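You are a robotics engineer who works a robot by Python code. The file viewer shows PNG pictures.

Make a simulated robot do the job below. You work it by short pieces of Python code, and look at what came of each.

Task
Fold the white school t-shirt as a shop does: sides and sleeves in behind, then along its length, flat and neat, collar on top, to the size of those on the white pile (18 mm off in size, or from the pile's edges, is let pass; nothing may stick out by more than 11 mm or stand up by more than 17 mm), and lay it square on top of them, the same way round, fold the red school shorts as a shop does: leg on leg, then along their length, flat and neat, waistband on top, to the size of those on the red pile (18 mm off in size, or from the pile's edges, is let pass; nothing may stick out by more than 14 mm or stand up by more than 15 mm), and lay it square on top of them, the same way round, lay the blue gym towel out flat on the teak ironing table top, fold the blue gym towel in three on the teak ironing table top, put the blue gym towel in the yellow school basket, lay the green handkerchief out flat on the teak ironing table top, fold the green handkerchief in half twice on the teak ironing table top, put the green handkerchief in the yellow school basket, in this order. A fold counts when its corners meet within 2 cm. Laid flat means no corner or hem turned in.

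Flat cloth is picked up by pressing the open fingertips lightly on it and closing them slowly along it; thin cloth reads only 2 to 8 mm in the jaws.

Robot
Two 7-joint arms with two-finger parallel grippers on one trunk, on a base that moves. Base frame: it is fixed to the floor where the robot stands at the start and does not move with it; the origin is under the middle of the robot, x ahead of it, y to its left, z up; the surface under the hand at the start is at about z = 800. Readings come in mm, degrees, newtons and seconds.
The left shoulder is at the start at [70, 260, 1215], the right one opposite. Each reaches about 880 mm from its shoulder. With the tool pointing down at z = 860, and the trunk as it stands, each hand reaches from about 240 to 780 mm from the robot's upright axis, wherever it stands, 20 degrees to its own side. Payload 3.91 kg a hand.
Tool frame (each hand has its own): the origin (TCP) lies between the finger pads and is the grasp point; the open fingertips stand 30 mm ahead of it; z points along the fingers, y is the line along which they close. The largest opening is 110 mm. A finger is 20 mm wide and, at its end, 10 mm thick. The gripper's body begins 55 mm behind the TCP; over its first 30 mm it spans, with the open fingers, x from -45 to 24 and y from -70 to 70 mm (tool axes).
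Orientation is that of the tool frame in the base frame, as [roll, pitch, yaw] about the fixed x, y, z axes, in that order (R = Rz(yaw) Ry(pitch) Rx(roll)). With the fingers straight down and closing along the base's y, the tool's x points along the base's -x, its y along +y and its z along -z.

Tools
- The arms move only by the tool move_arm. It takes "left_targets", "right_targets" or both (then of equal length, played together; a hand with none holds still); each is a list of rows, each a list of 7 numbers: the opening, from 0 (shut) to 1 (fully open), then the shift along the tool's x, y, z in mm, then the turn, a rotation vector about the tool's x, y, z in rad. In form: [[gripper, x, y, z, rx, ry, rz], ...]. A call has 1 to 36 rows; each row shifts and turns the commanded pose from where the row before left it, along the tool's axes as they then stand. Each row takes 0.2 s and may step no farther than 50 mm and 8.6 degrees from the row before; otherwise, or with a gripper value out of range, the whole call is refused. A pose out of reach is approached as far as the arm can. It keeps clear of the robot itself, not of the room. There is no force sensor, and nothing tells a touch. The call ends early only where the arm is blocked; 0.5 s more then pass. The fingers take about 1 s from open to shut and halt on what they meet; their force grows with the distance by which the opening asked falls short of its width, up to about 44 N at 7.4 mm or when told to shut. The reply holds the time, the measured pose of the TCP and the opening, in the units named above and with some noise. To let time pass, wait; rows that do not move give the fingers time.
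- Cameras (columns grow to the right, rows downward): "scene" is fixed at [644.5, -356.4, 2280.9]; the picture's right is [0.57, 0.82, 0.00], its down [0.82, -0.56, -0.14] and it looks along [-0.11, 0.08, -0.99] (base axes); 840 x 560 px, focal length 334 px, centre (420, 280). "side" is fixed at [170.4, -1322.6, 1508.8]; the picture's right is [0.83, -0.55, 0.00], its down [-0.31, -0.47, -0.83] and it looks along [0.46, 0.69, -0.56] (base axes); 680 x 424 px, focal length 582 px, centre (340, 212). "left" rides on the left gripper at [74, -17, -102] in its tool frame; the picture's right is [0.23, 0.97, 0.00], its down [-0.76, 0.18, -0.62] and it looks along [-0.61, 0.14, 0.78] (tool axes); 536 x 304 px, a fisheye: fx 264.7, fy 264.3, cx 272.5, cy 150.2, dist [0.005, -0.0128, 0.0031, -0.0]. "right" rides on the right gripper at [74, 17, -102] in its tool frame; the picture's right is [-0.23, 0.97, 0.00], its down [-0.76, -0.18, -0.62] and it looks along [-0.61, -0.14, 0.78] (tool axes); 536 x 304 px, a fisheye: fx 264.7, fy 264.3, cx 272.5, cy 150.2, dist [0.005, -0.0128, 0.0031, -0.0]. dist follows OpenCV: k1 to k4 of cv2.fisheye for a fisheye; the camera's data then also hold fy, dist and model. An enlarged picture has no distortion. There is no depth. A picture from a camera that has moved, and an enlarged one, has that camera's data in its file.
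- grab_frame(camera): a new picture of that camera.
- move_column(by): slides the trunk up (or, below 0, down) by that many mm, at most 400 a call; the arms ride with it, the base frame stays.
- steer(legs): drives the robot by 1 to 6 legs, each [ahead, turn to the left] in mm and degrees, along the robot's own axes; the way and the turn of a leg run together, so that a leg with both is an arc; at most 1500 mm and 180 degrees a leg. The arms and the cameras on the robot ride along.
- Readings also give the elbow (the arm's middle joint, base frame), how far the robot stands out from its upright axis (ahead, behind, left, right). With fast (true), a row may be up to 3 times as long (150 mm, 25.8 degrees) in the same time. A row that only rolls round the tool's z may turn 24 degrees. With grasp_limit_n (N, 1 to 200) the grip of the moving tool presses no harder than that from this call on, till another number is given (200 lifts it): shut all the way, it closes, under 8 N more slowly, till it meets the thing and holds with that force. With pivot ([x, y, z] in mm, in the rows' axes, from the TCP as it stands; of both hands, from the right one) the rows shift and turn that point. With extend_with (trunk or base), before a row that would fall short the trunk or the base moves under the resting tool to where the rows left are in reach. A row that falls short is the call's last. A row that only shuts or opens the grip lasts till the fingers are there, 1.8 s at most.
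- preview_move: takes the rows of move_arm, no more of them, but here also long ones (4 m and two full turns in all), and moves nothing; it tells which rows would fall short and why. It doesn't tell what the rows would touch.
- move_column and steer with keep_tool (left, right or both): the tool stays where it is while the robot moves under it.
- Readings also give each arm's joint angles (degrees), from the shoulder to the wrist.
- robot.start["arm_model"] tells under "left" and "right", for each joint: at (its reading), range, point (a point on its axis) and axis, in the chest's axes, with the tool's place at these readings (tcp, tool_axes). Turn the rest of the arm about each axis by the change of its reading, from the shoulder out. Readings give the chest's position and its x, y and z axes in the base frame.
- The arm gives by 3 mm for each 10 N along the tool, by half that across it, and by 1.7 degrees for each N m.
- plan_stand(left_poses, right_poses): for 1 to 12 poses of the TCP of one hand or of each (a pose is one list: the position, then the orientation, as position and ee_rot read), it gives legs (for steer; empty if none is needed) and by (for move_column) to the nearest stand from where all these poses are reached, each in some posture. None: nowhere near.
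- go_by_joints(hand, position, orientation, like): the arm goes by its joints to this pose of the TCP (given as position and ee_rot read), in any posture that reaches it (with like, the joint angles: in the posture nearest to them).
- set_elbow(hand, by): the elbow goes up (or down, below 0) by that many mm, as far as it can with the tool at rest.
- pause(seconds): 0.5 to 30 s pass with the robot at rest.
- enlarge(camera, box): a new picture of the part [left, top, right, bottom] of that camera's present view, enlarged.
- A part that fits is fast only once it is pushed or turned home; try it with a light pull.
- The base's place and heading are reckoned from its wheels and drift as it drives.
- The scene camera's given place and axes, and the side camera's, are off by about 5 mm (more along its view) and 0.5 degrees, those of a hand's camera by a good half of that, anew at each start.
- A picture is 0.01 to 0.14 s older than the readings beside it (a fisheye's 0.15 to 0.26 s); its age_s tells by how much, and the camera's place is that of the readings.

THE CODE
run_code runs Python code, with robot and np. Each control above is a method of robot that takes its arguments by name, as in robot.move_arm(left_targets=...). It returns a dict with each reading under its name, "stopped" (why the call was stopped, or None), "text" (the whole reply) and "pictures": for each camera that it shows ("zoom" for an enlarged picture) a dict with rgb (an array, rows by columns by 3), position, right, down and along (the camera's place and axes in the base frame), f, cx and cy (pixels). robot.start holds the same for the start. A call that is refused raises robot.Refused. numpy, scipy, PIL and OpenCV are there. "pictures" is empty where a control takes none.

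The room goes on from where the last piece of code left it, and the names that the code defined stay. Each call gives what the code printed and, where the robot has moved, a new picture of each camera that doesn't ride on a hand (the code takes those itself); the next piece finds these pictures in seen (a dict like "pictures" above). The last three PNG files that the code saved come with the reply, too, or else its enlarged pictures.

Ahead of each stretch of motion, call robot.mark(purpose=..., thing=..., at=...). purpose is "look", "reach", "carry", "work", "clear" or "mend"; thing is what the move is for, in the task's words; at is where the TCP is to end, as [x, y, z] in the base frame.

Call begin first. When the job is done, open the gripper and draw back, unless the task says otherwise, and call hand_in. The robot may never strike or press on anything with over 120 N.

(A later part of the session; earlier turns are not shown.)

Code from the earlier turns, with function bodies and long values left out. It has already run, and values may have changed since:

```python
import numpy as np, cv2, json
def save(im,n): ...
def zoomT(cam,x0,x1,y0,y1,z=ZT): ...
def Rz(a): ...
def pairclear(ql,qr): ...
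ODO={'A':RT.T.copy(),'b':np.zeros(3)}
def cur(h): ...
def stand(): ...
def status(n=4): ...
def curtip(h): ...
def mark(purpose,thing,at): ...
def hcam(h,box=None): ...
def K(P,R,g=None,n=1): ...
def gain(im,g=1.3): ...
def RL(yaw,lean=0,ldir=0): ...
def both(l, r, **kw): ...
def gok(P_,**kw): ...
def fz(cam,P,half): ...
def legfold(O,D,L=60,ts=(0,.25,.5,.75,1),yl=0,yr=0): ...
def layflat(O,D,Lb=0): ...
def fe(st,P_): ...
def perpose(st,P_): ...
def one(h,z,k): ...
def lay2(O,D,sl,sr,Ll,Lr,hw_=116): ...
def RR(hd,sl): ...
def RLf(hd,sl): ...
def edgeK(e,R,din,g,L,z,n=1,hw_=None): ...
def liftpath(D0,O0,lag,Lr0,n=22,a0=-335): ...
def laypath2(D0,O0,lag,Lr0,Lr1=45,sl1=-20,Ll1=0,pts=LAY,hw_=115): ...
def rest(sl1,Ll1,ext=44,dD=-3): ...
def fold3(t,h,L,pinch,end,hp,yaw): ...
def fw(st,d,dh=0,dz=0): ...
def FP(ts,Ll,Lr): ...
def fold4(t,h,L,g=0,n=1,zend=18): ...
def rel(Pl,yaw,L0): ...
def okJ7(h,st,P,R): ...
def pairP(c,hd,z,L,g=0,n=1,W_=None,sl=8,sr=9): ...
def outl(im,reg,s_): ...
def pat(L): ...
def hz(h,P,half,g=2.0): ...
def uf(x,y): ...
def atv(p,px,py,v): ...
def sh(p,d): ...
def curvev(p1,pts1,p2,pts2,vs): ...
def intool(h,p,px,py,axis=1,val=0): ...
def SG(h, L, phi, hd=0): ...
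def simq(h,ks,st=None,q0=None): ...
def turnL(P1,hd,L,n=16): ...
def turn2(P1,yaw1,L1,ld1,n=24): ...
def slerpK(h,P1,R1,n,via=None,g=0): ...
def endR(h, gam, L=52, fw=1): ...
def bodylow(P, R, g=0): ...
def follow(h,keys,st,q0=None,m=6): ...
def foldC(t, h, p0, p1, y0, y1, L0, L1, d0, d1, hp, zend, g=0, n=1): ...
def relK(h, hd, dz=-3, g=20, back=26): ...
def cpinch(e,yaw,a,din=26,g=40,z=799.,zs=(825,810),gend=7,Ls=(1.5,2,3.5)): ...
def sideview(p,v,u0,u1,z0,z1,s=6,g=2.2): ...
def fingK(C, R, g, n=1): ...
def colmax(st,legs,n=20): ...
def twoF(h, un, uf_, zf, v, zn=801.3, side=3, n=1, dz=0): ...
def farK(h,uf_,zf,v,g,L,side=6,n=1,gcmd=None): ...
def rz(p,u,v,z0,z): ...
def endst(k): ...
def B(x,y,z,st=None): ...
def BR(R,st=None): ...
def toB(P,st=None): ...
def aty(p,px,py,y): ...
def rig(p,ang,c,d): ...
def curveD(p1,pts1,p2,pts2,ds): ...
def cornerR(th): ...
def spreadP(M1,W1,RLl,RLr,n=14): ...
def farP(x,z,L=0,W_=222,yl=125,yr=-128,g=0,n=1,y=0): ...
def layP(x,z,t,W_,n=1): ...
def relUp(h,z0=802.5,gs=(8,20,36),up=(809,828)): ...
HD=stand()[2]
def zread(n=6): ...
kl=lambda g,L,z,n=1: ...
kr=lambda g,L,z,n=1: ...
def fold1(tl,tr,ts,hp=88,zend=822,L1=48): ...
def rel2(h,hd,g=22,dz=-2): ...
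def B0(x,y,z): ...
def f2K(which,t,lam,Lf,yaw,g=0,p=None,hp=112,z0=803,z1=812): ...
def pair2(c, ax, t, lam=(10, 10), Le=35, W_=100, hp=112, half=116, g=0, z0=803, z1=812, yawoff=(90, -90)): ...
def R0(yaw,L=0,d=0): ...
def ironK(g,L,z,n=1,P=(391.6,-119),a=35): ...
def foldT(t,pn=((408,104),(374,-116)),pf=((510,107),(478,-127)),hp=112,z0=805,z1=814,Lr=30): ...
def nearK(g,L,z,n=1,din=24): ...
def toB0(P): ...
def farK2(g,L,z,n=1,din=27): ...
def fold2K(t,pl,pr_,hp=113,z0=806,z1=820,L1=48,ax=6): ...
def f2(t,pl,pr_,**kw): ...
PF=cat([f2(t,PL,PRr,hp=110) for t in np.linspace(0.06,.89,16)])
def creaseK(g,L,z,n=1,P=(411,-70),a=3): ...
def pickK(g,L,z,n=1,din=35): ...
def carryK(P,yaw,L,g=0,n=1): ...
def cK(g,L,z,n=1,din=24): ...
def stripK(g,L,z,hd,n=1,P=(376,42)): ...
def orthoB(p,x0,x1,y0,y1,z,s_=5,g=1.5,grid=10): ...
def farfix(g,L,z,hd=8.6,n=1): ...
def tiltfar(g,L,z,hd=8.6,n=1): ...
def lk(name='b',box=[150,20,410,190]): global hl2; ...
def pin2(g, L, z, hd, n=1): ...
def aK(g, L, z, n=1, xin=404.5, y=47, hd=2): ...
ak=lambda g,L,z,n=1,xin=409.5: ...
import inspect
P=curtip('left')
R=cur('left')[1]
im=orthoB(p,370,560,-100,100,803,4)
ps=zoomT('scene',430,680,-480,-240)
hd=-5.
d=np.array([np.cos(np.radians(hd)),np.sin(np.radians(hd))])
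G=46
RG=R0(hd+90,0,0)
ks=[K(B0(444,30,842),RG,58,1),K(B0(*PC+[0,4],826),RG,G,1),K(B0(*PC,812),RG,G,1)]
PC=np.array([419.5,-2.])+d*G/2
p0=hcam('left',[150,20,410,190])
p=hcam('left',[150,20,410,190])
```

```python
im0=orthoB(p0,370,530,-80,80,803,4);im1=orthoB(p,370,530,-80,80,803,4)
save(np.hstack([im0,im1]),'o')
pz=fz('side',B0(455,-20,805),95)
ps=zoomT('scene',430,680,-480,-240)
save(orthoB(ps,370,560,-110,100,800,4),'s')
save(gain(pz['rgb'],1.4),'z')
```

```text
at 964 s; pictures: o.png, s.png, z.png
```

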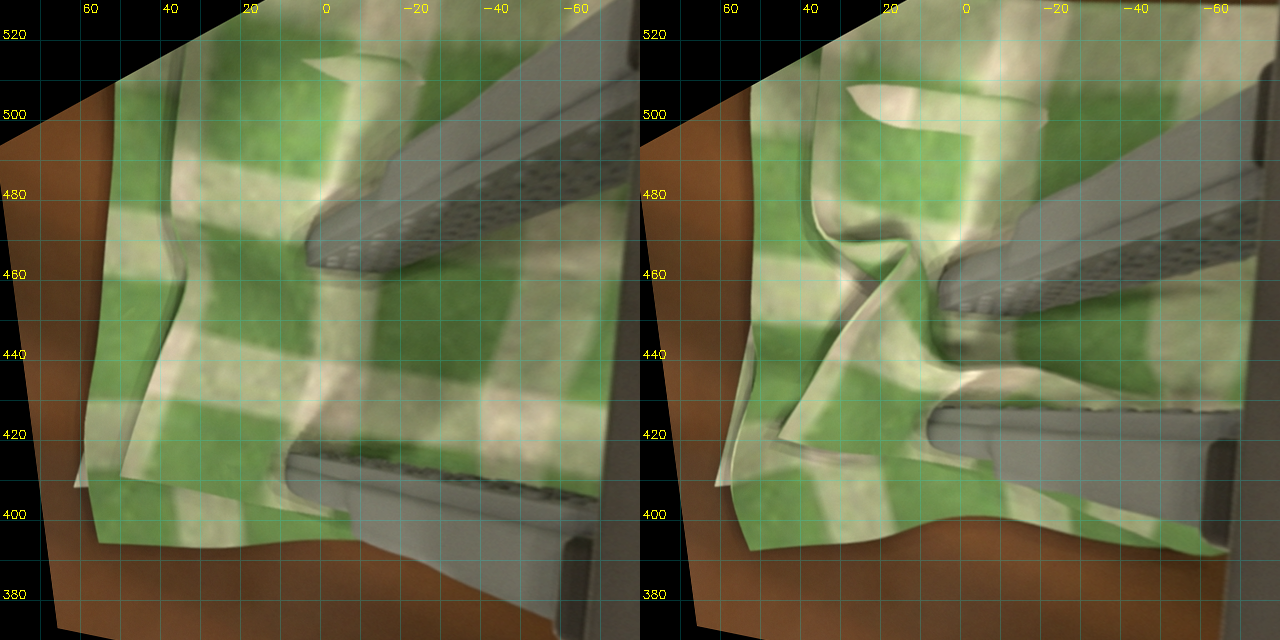

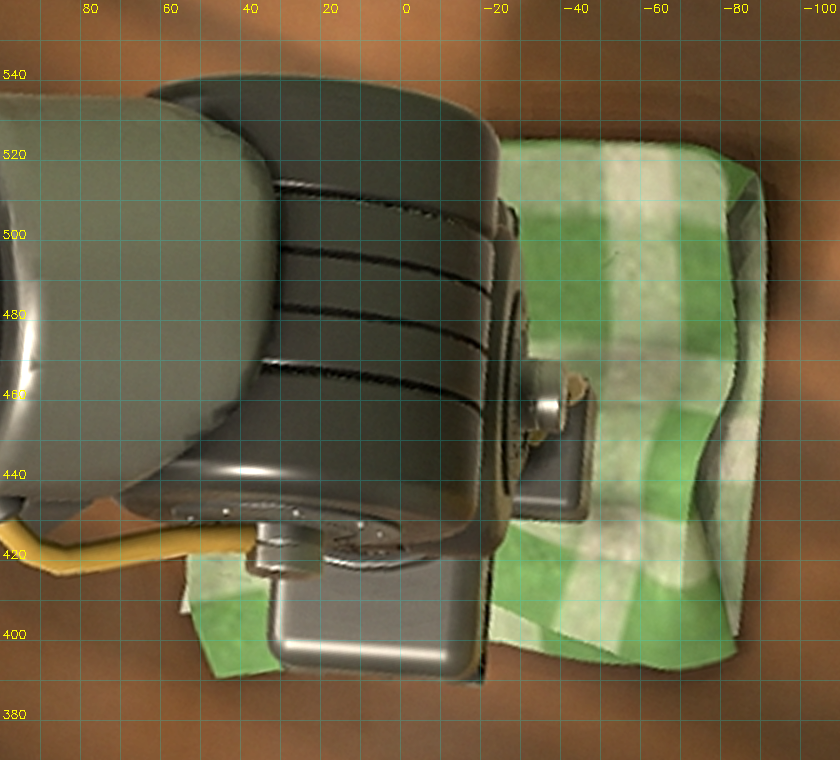

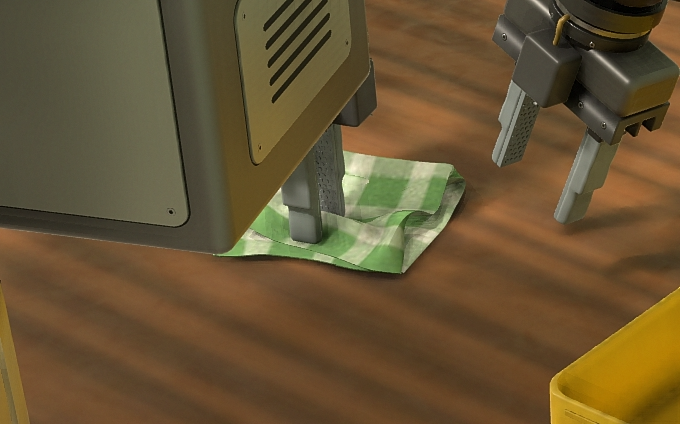

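```python
mark('mend','green handkerchief',B0(*PC,830))
gok({'left':[K(B0(*PC,799.8),RG,G-14,1),K(B0(*PC,799.8),RG,G-7,1),K(B0(*PC,799.8),RG,G,2)]})
status()
p=hcam('left',[150,20,410,190])
im1=orthoB(p,370,530,-80,80,803,4)
save(np.hstack([im0,im1]),'o')
pz=fz('side',B0(455,-20,805),95);save(gain(pz['rgb'],1.4),'z')
```

```text
left tcp [ 550.9 -388.7  832.6] err [ 0.1 -0.9  2.8] rerr 0.6 gap 46.2 q [  86   -5 -120   89  -60   -4   89] elb [ 476. -201. 1216.]
right tcp [ 600.6 -550.9  886.2] err [-1.9  0.4 -2. ] rerr 0.4 gap 50.2 q [  92   36 -125  120  -38  -13   14] elb [ 668. -834. 1260.]
t 970.3 stand [ 136.2 -545.8   21.6 1263.7]
at 970 s; pictures: scene, side, o.png, z.png
```

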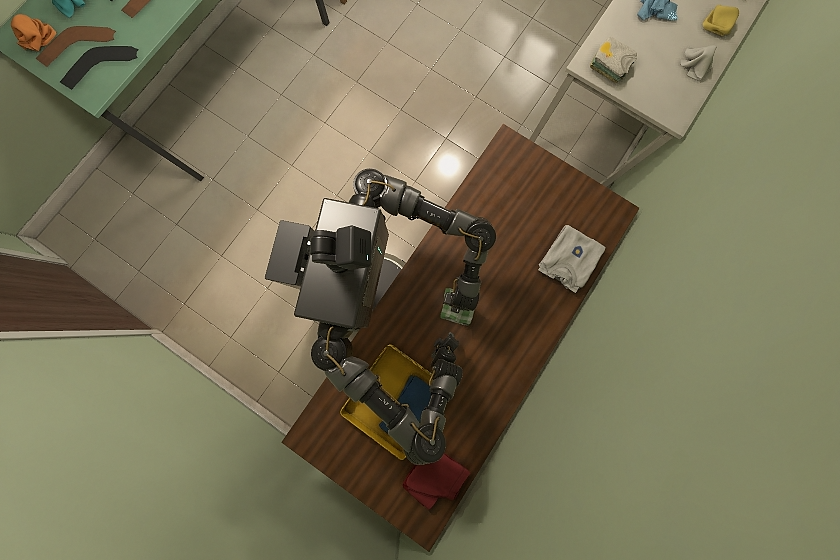

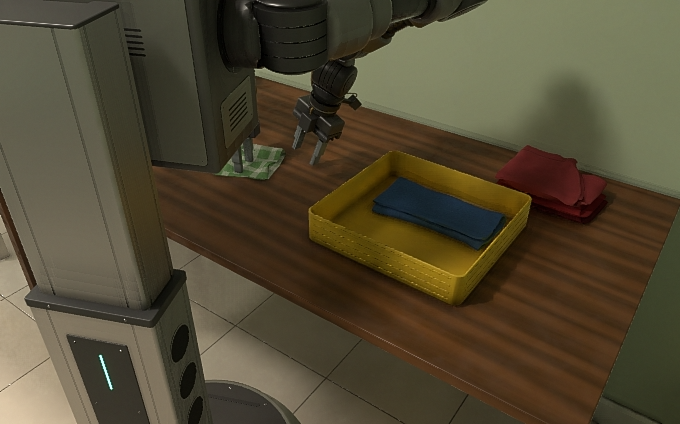

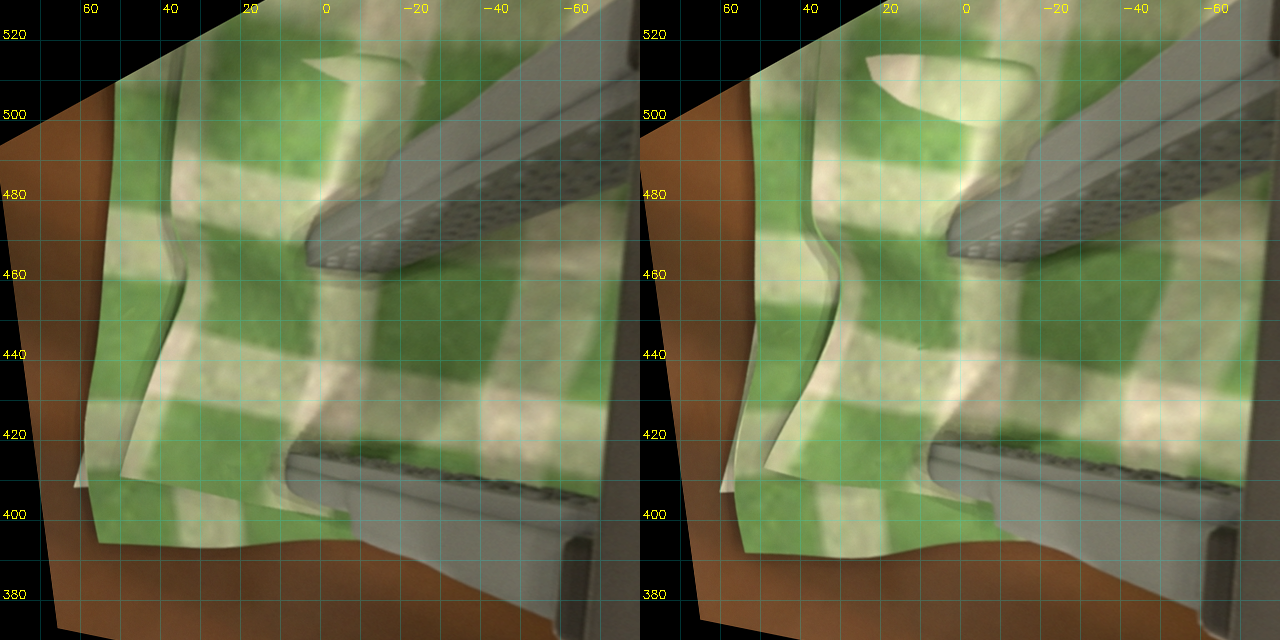

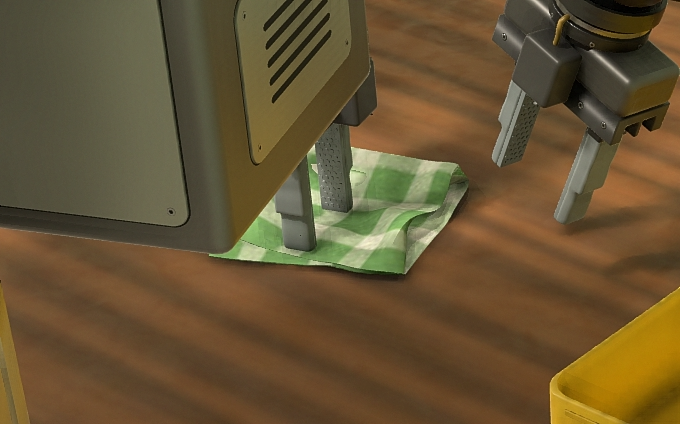

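```python
mark('clear','green handkerchief',B0(450,90,890))
gok({'left':[K(B0(*PC,808),RG,G,1),K(B0(*PC+[0,4],828),RG,G,1),K(B0(446,45,858),RG,G+6,1),K(B0(450,85,872),RG,G+12,1)]})
p=hcam('left',[150,10,430,210])
ps=zoomT('scene',430,680,-480,-240)
save(orthoB(ps,370,560,-110,100,801,4),'s')
save(orthoB(p,370,560,-110,100,804,4),'o')
pz=fz('side',B0(455,-20,805),95);save(gain(pz['rgb'],1.4),'z')
```

```text
at 972 s; pictures: scene, side, s.png, o.png, z.png
```

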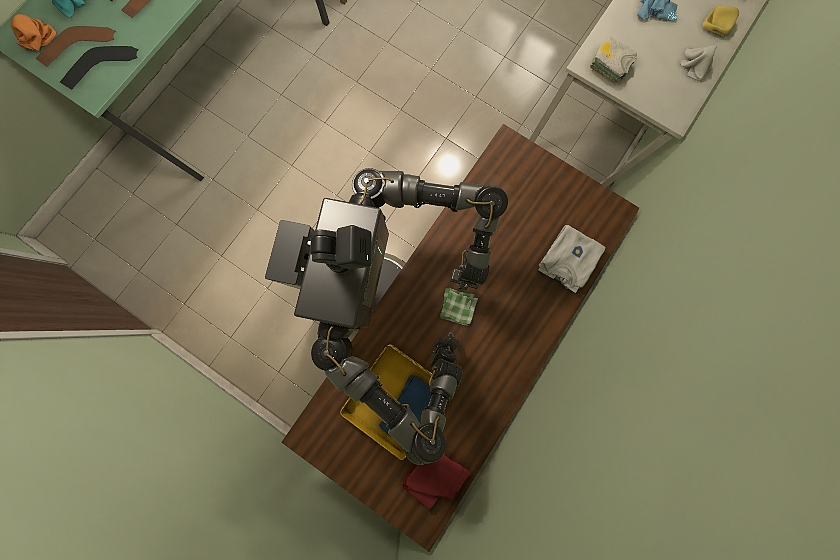

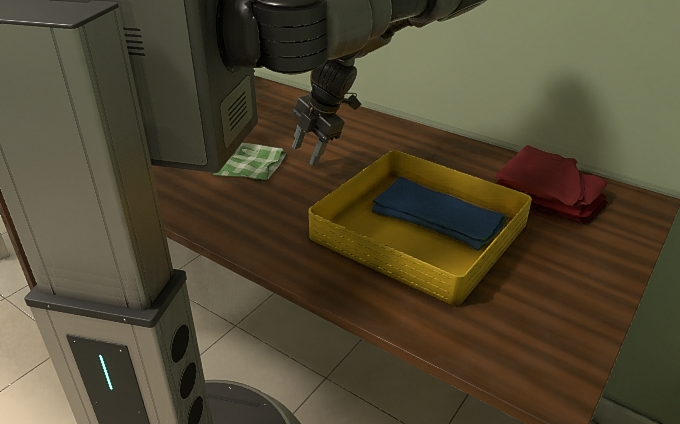

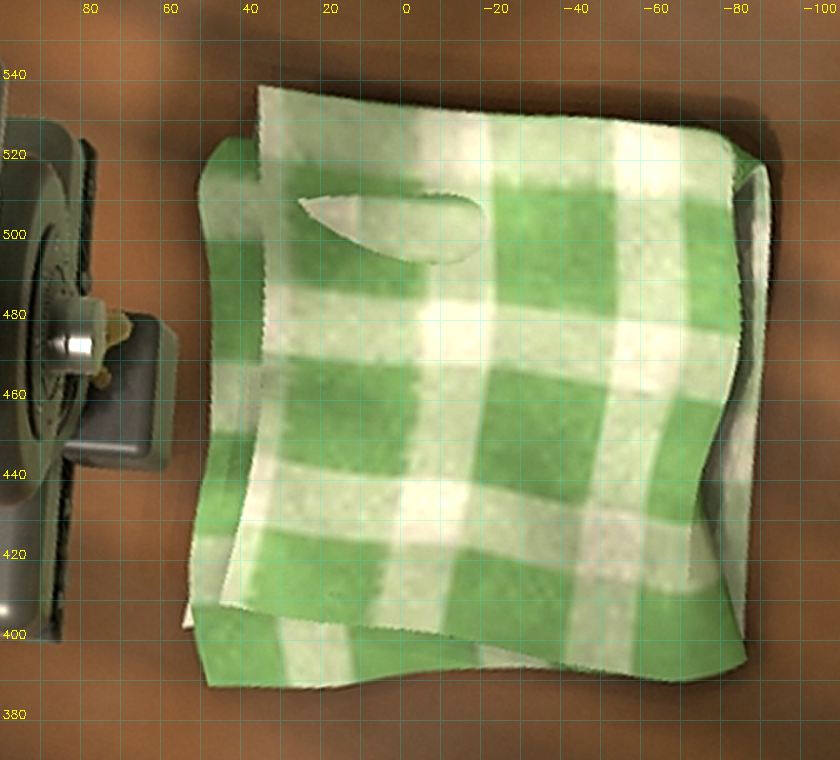

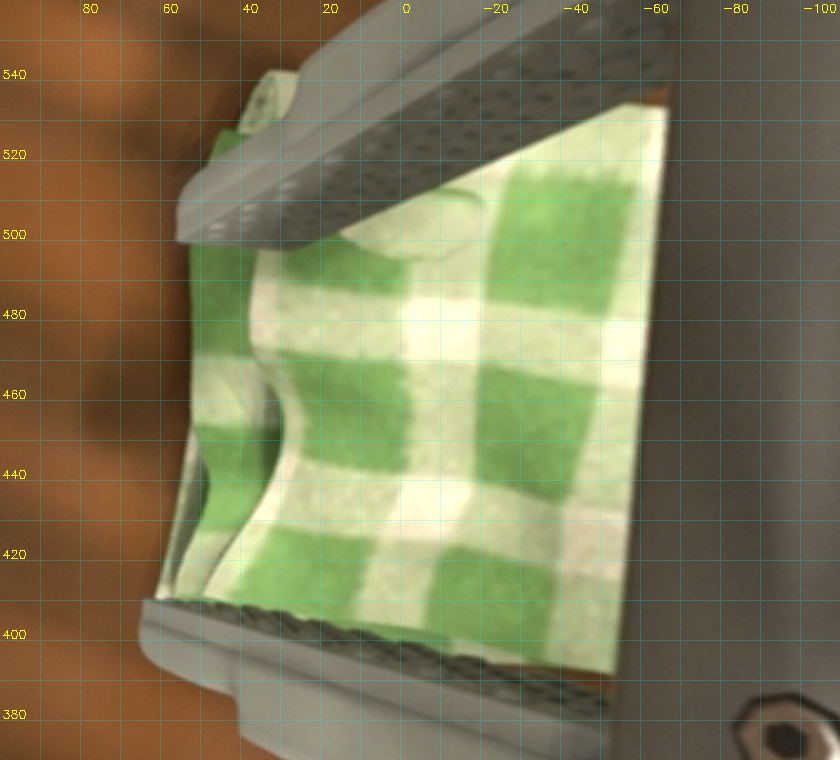

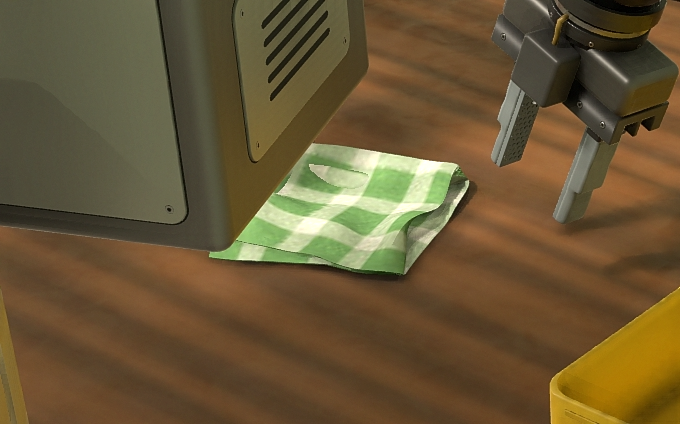

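```python
mark('mend','green handkerchief',B0(451,27,834))
ks=[K(B0(457,52,852),RG,30,1),K(B0(460,31,830),RG,6,1),K(B0(460,27,817),RG,4,1),K(B0(457.5,27,809),RG,4,1),K(B0(454,27,804),RG,4,1),K(B0(450,27.5,803.3),RG,4,2)]
gok({'left':ks})
status()
p=hcam('left',[150,20,410,190])
save(orthoB(p,370,530,-60,100,803,4),'o')
```

```text
left tcp [ 544.5 -356.3  833.8] err [-1.7 -0.6  0.5] rerr 0.3 gap 4.0 q [  86   -1 -120   92  -60   -6   87] elb [ 468. -172. 1217.]
right tcp [ 601.1 -550.5  887.1] err [-1.4  0.8 -1.1] rerr 0.4 gap 50.2 q [  92   36 -125  120  -38  -13   14] elb [ 668. -834. 1260.]
t 973.7 stand [ 136.2 -548.4   21.6 1263.2]
at 974 s; pictures: scene, side, o.png
```

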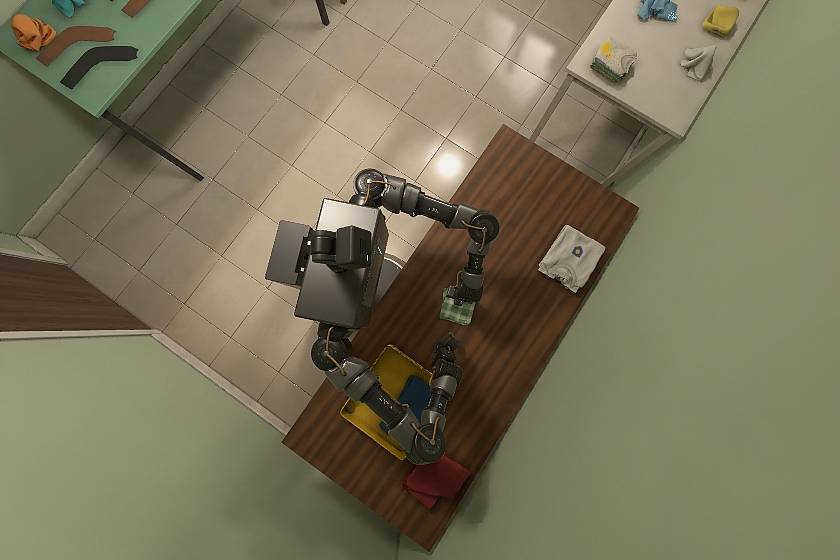

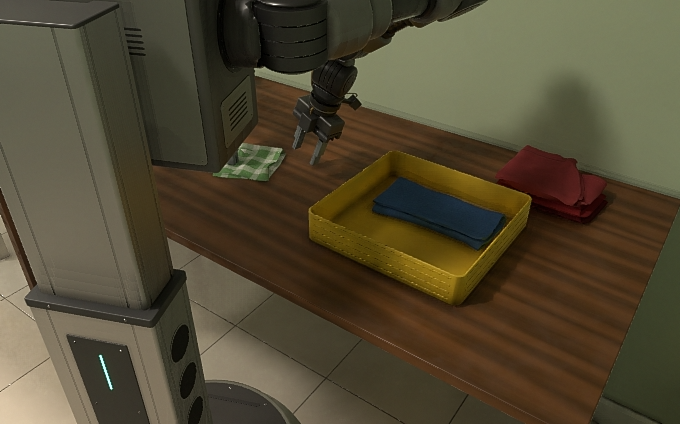

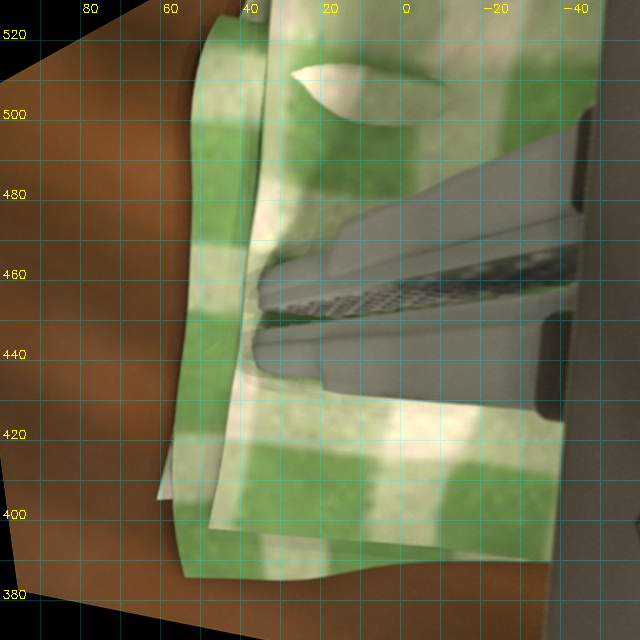

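```python
gok({'left':[K(B0(450,27.5,800.3),RG,4,1),K(B0(454.5,28,800.3),RG,4,1),K(B0(459.5,28.5,800.3),RG,4,2)]})
status()
p=hcam('left',[150,20,410,190])
save(orthoB(p,370,530,-60,100,803,4),'o')
```

```text
left tcp [ 552.2 -354.4  833.2] err [-2.4 -3.2  2.9] rerr 0.4 gap 4.0 q [  85   -1 -120   90  -60   -5   86] elb [ 467. -172. 1218.]
right tcp [ 600.5 -550.7  887.3] err [-2.   0.6 -0.9] rerr 0.4 gap 50.2 q [  92   36 -125  120  -38  -13   14] elb [ 668. -834. 1260.]
t 974.8 stand [ 136.2 -547.9   21.6 1262.3]
at 975 s; pictures: scene, side, o.png
```

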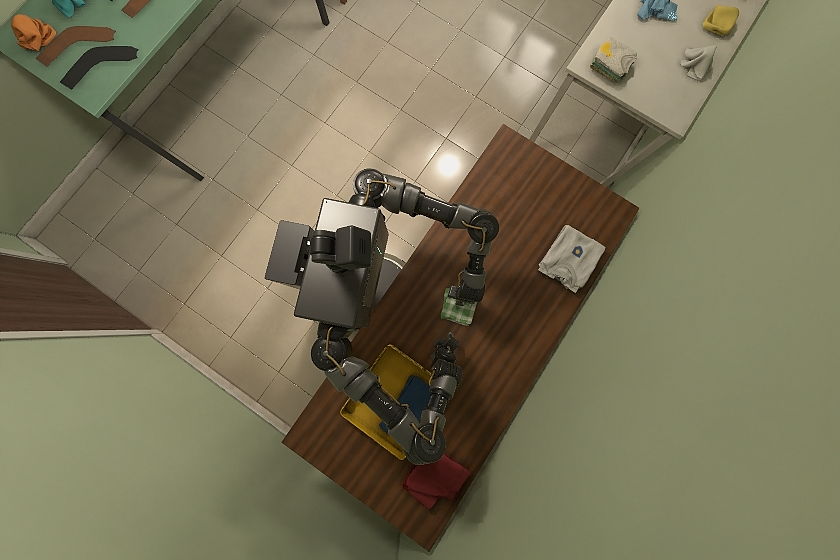

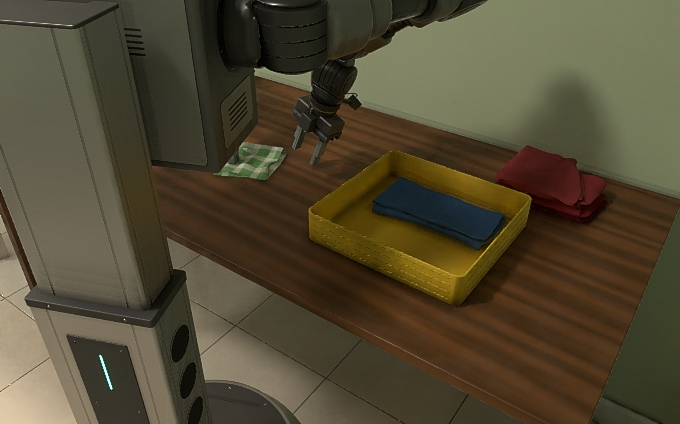

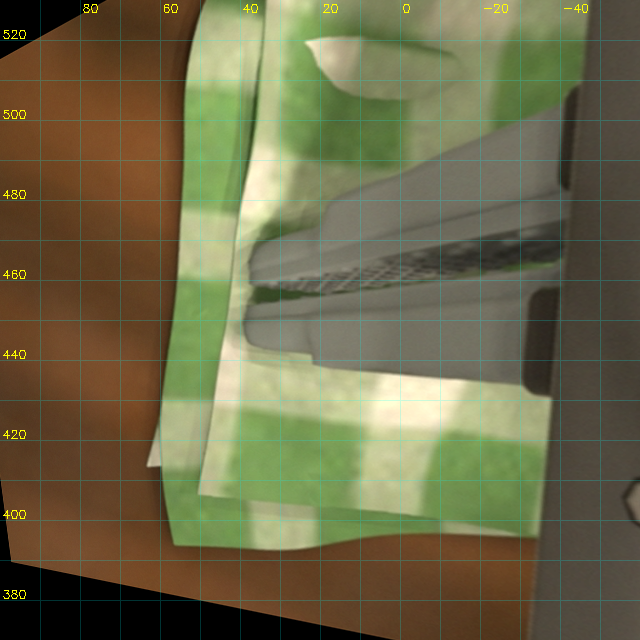

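```python
gok({'left':[K(B0(458.5,28.5,805.2),RG,4,2),K(B0(462,28.5,805.2),RG,4,1),K(B0(465.5,28.5,805.2),RG,4,2)]})
status()
p=hcam('left',[150,20,410,190])
save(orthoB(p,370,530,-60,100,803,4),'o')
```

```text
left tcp [ 558.  -349.   836.5] err [-2.2  0.   1.3] rerr 0.3 gap 4.0 q [  86    0 -120   89  -60   -4   85] elb [ 466. -170. 1222.]
right tcp [ 601.  -550.3  887.2] err [-1.5  0.9 -1. ] rerr 0.4 gap 50.2 q [  92   36 -125  120  -38  -13   14] elb [ 668. -834. 1260.]
t 976.7 stand [ 137.2 -546.5   21.6 1263.8]
at 977 s; pictures: scene, side, o.png
```

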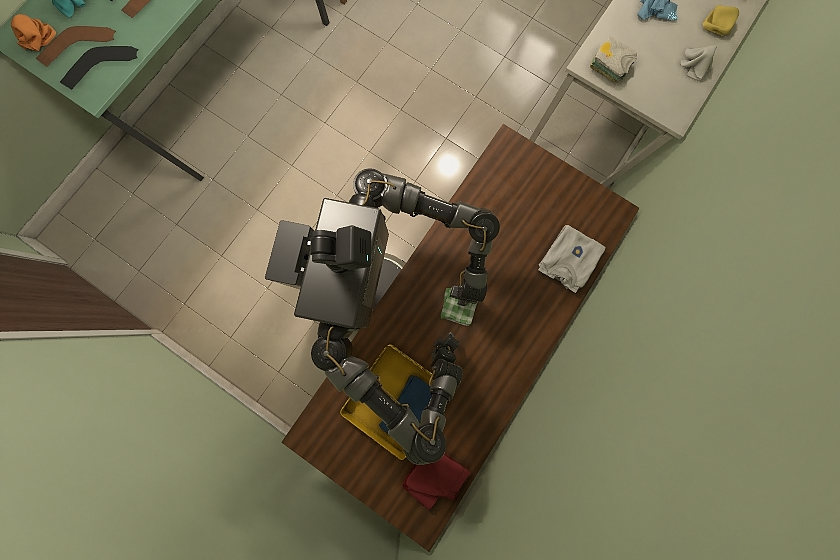

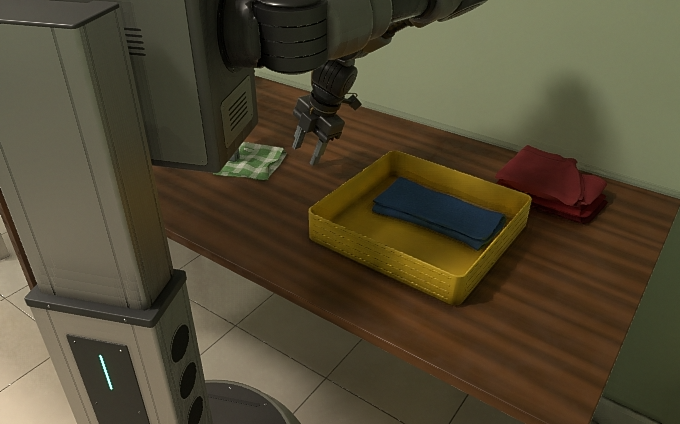

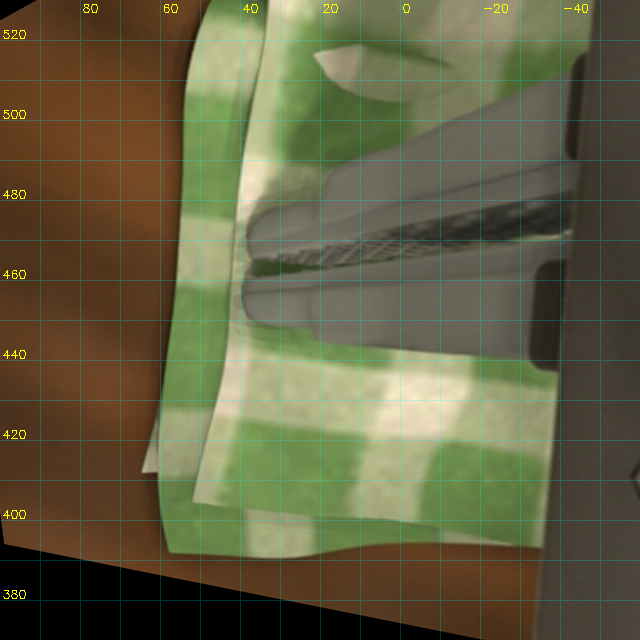

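```python
def pinF(g,dzf,z,n=1,hd=-5.):
    # far pad fixed at PF; near tip at height z, far tip dzf higher
    d=np.array([np.cos(np.radians(hd)),np.sin(np.radians(hd))]);L=np.degrees(np.arcsin(dzf/(g+10)))
    return K(B0(*(PF-d*g/2),z+dzf/2),R0(hd+90,L,hd+180),g,n)
k=pinF(78,2.8,800) if 'PF' in globals() and False else None
PF=np.array([401.,46.])+d*78
k=pinF(78,2.8,800);print('y axis',k[1][:,1], 'd table',Rz(HD)@[d[0],d[1],0])
k2=pin2(84,3,800,-5);print(k2[1][:,1])
```

```text
y axis [ 0.96  0.29 -0.03] d table [0.96 0.29 0.  ]
[0.96 0.29 0.05]
at 977 s; pictures: none, as the robot has not moved
```

```python
def pinF(g,dzf,z,n=1,hd=-5.):
    d=np.array([np.cos(np.radians(hd)),np.sin(np.radians(hd))]);L=np.degrees(np.arcsin(dzf/(g+10)))
    return K(B0(*(PF-d*g/2),z+dzf/2),R0(hd+90,L,hd),g,n)
mark('mend','green handkerchief',B0(445,42,832))
ks=[K(B0(464,30,818),RG,10,1),K(B0(452,37,826),RG,45,1),pinF(78,2.6,820),pinF(78,2.6,811),pinF(78,2.6,803),pinF(78,2.6,798.3,2)]
gok({'left':ks})
o=status(8)
Rm=ODO['A']@o['left'][1];print('measured y axis z',Rm[2,1]*88,'x axis z',Rm[2,0])
p=hcam('left',[150,20,410,190])
save(orthoB(p,370,530,-60,100,803,4),'o')
```

```text
left tcp [ 528.4 -344.8  832. ] err [-1.9  0.8  2.4] rerr 0.4 gap 78.1 q [  85    2 -119   97  -61  -10   89] elb [ 459. -152. 1213.]
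right tcp [ 600.6 -550.5  887.6] err [-1.8  0.8 -0.6] rerr 0.4 gap 50.2 q [  92   36 -125  120  -38  -13   14] elb [ 668. -834. 1260.]
t 978.3 stand [ 136.6 -546.7   21.6 1264. ]
measured y axis z 2.6105936936267864 x axis z -0.005235963831419582
at 978 s; pictures: scene, side, o.png
```

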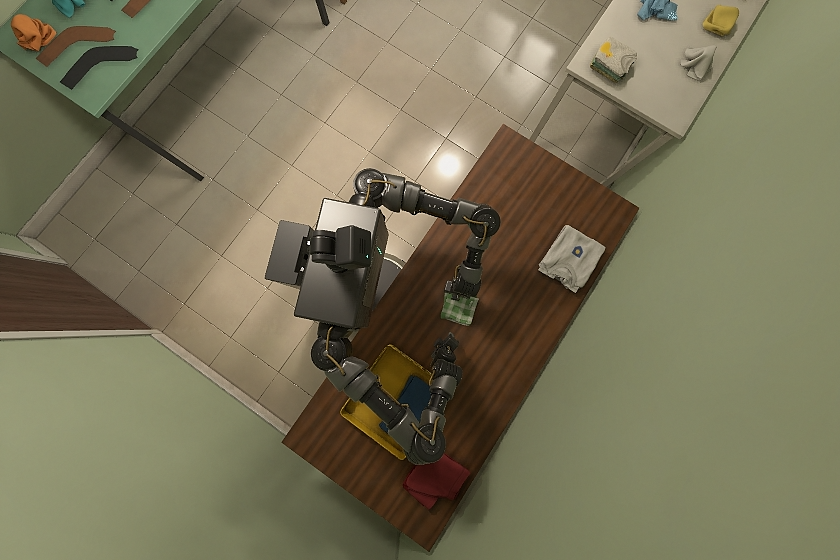

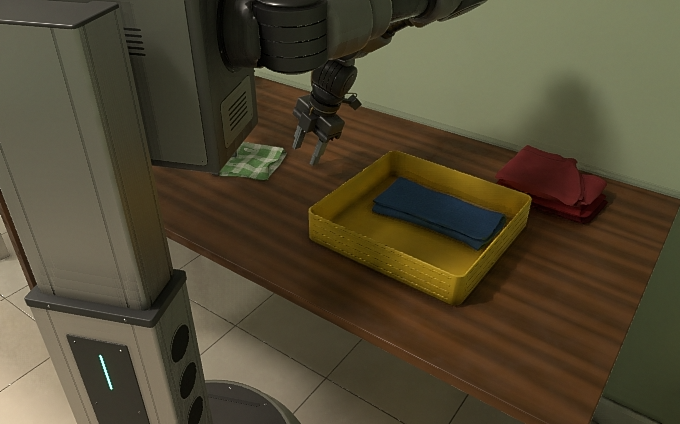

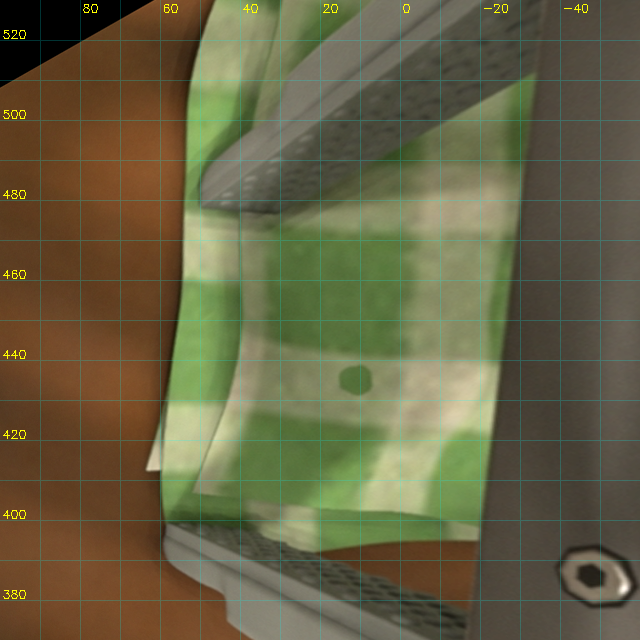

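```python
gok({'left':[pinF(73,2.6,798.3),pinF(67,2.6,798.3,2)]})
o=status(4)
p=hcam('left',[150,20,410,190])
save(orthoB(p,370,530,-60,100,803,4),'o')
save(gain(p['rgb'],1.4),'z')
```

```text
left tcp [ 533.7 -344.2  832.4] err [-1.8 -0.1  2.8] rerr 0.3 gap 67.3 q [  85    2 -119   96  -61  -10   88] elb [ 459. -155. 1212.]
right tcp [ 600.8 -550.5  887.4] err [-1.7  0.8 -0.8] rerr 0.4 gap 50.2 q [  92   36 -125  120  -38  -13   14] elb [ 668. -834. 1260.]
t 979.7 stand [ 136.8 -546.7   21.6 1263.8]
at 980 s; pictures: scene, side, o.png, z.png
```

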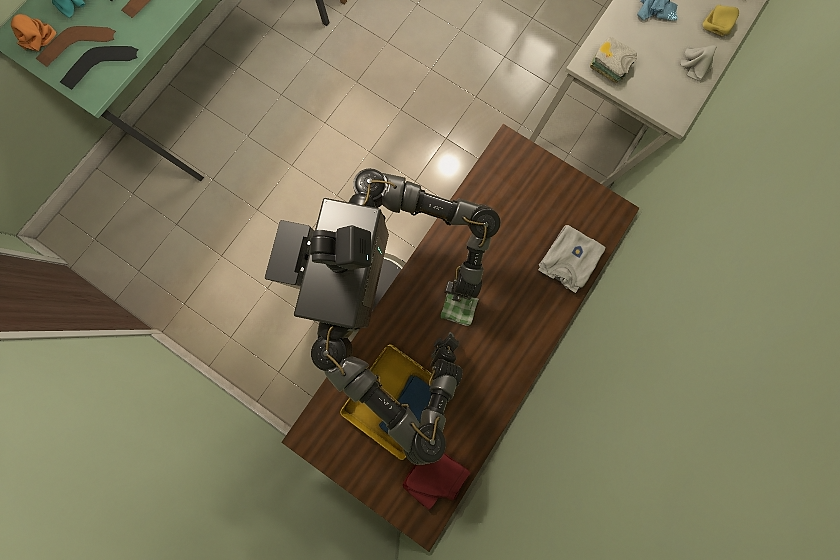

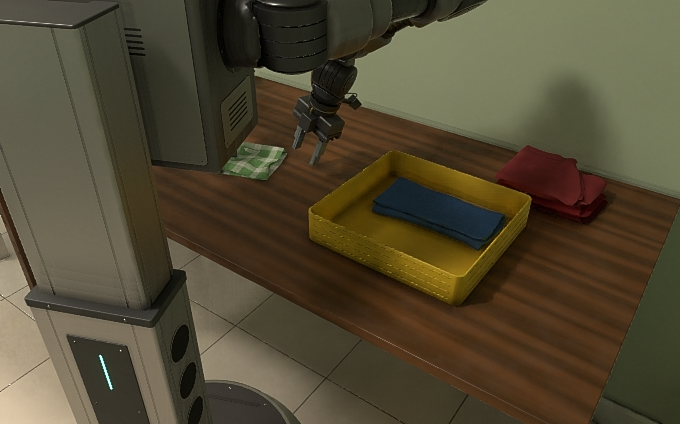

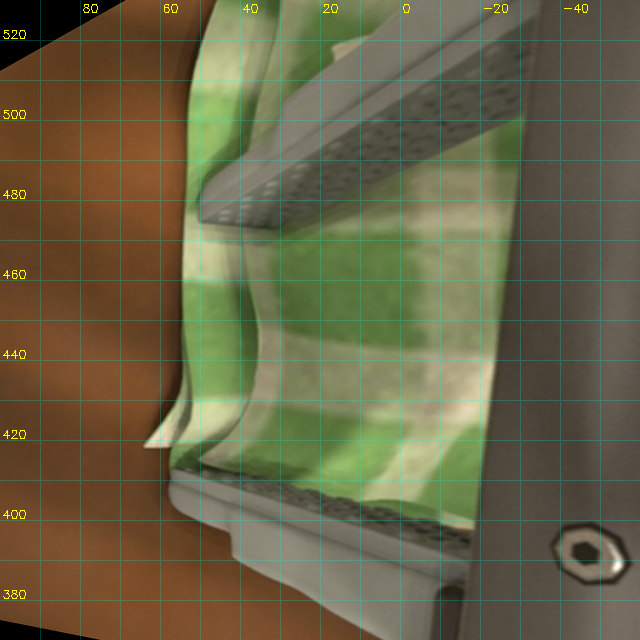

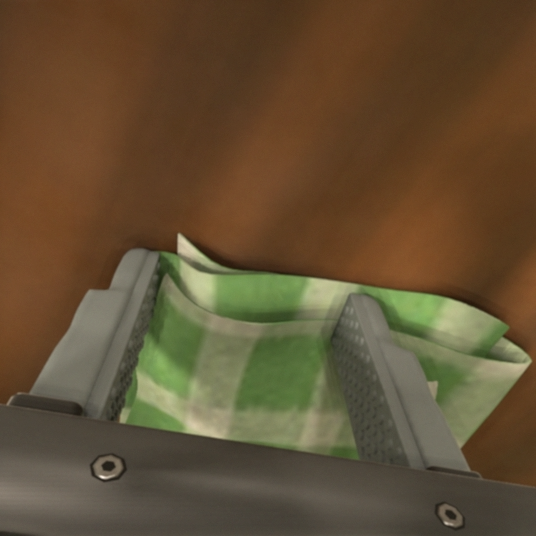

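```python
mark('clear','green handkerchief',B0(455,95,900))
gok({'left':[pinF(67,2.6,806),pinF(67,2.6,822),K(B0(450,62,850),RG,67,1),K(B0(455,92,872),RG,67,1)]})
p=hcam('left',[150,10,430,210])
ps=zoomT('scene',430,690,-480,-230)
save(orthoB(ps,370,560,-110,100,801,4),'s')
save(orthoB(p,370,560,-110,100,804,4),'o')
pz=fz('side',B0(455,-20,805),95);save(gain(pz['rgb'],1.4),'z')
```

```text
at 981 s; pictures: scene, side, s.png, o.png, z.png
```

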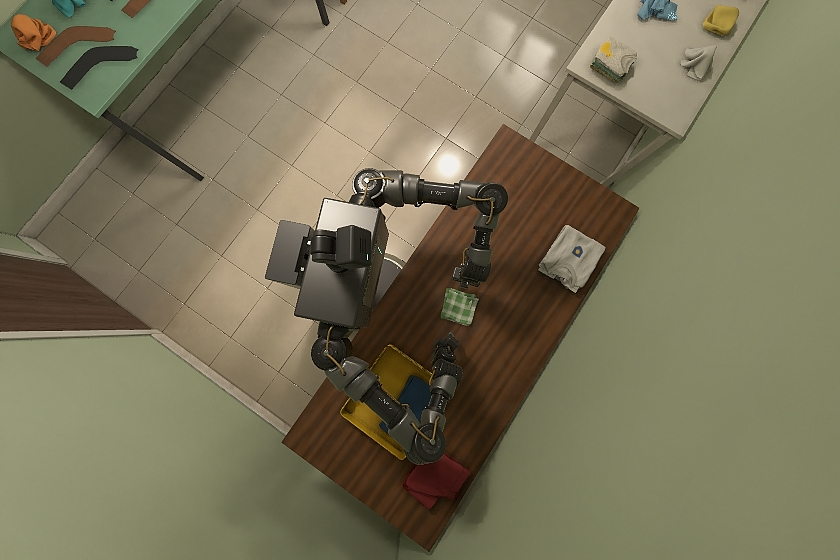

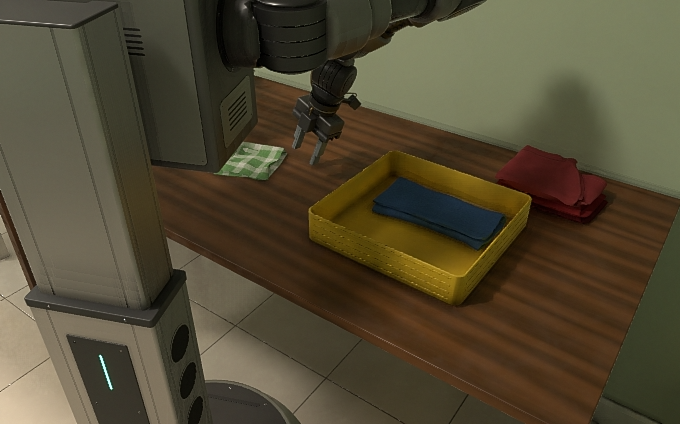

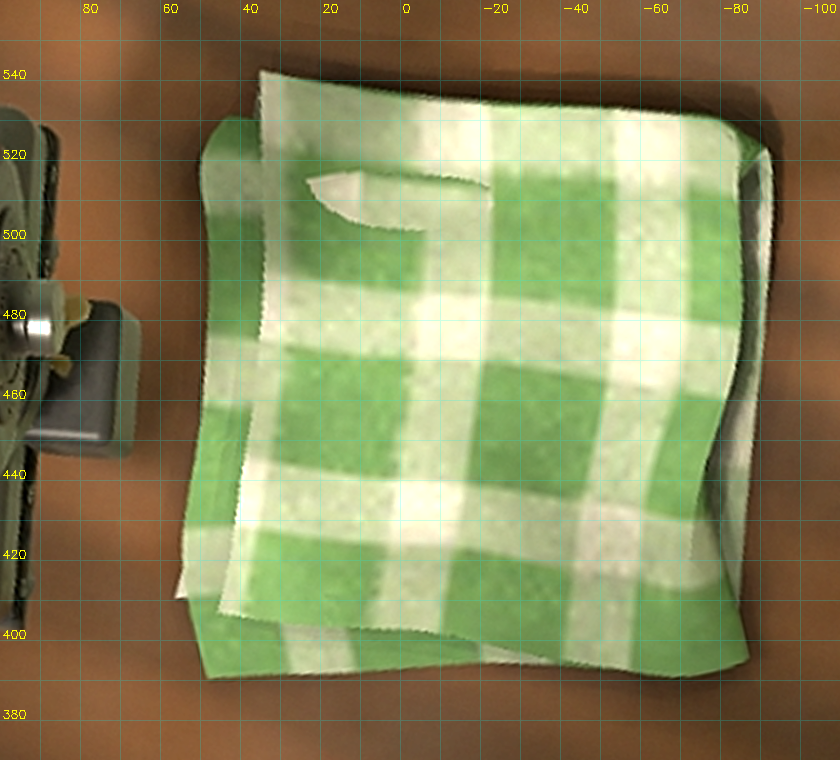

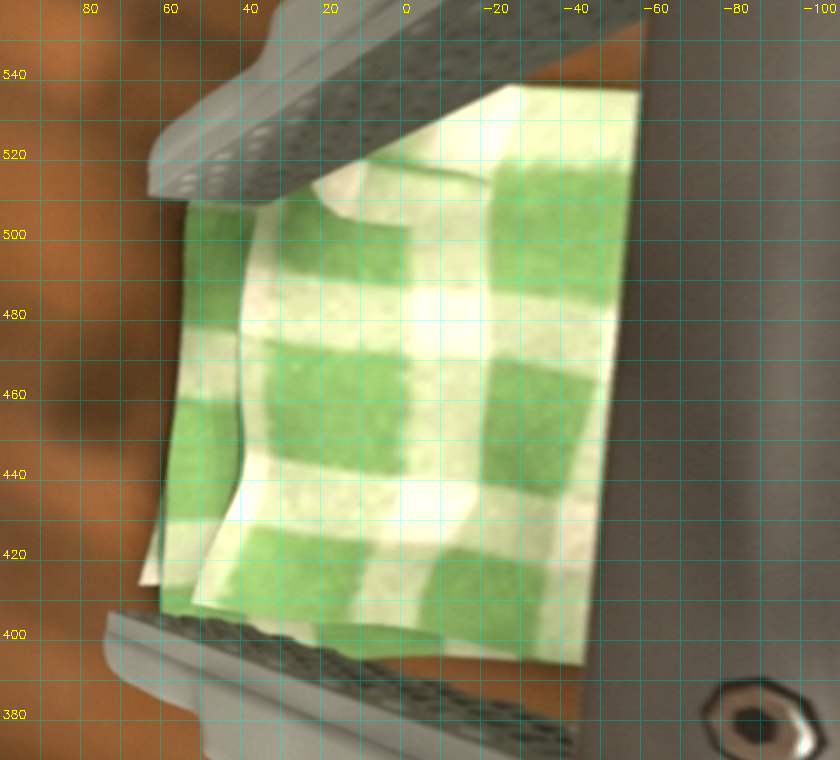

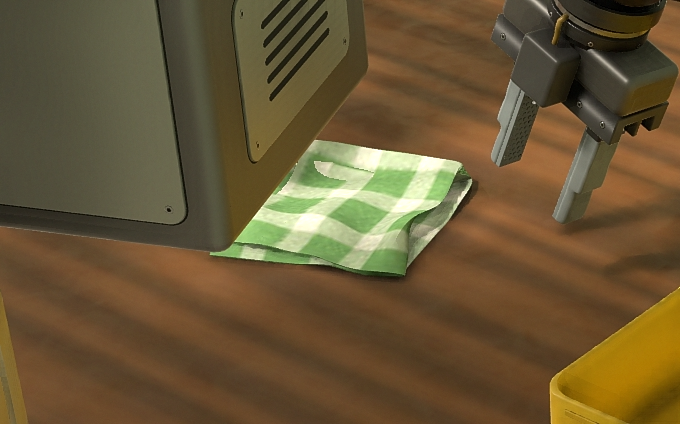

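```python
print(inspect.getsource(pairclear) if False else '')
st=stand()
hdT=-4.
RP=R0(hdT,0,0)
pick=[K(B0(455,-125,850),R0(-18,12,80),52),K(B0(470,-80,835),RP,52),K(B0(472,-74,802),RP,52),K(B0(472,-50,802),RP,0),K(B0(472,-35,870),RP,0),K(B0(472,-35,940),RP,0),K(B0(472,-45,1000),RP,0)]
r_=simq('right',pick);print(r_)
lpark=[K(B0(465,130,900),RG,60),K(B0(475,175,932),RG,60)]
l_=simq('left',lpark);print(l_)
for q in r_: print(round(pairclear(np.radians(l_[-1][1]),np.radians(q[1]))),end=' ')
print()
for dth in(-25,-32,-40,-48,-55):
    s2=(st[0],st[1],st[2]+dth,st[3])
    for v0 in(-800,-860):
        ks=[K((500,v0,1000),RL(0),0),K((500,v0,905),RL(0),0),K((500,v0-40,860),RL(0),0),K((500,v0-85,810),RL(0),0)]
        print(dth,v0,colmax(st,[[0,dth]]),simq('right',ks,s2,np.radians(r_[-1][1])))
```

```text
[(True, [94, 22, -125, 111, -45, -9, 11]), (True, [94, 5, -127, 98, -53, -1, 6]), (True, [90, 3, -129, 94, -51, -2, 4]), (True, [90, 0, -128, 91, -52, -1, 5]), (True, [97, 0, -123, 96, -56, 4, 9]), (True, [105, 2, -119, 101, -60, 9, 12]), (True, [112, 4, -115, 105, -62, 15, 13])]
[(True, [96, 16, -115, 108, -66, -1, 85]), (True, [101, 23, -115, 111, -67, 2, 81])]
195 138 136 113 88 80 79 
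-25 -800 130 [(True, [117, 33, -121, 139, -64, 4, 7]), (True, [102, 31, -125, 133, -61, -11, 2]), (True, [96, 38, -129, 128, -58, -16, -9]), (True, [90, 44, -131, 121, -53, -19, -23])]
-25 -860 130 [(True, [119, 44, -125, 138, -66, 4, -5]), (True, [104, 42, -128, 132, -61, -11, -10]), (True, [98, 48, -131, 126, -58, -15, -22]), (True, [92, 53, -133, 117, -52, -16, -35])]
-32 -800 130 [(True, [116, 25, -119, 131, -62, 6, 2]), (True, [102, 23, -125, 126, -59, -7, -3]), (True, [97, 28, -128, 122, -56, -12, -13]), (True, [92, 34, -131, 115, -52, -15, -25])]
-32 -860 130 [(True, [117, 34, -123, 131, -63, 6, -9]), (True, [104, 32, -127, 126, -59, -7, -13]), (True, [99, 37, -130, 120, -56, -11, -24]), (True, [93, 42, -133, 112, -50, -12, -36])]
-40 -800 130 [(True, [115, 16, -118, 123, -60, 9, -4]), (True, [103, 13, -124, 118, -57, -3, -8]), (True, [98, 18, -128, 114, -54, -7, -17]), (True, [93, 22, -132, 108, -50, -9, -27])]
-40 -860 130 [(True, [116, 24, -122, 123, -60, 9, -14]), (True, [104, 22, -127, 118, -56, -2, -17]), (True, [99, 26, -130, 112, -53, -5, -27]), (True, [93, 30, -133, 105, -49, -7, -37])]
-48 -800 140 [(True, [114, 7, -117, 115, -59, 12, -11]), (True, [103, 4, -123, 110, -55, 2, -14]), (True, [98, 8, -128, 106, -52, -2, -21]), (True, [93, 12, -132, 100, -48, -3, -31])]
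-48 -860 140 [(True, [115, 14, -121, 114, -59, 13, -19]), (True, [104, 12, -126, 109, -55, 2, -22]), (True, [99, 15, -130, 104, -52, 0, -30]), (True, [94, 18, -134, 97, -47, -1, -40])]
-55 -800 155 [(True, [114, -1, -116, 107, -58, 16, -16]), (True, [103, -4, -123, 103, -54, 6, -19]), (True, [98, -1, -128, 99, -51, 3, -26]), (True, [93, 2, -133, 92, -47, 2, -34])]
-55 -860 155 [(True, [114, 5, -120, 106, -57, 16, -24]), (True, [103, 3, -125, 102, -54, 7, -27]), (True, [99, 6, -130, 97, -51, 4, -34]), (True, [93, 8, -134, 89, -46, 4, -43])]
at 981 s; pictures: none, as the robot has not moved
```

```python
mark('reach','green handkerchief',B0(472,-74,832))
P_=both(dict(P1=B0(475,175,932),R1=RG,g1=60),dict(P1=B0(470,-76,828),R1=RP,g1=54,via=B0(462,-85,862)))
gok(P_)
status()
pr=hcam('right',[130,10,410,200])
save(orthoB(pr,380,560,-140,40,803,4),'o')
pz=fz('side',B0(465,-60,810),80);save(gain(pz['rgb'],1.4),'z')
```

```text
left tcp [ 513.1 -210.5  961.4] err [-1.9 -1.1 -0.6] rerr 0.5 gap 60.6 q [ 100   24 -114  112  -68    2   81] elb [ 391.  -30. 1314.]
right tcp [ 602.4 -442.4  859.1] err [-0.5  2.   1.1] rerr 0.4 gap 54.4 q [  93    4 -126   97  -54   -1    6] elb [ 651. -626. 1263.]
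t 983.1 stand [ 137.1 -546.4   21.6 1263.8]
at 983 s; pictures: scene, side, o.png, z.png
```

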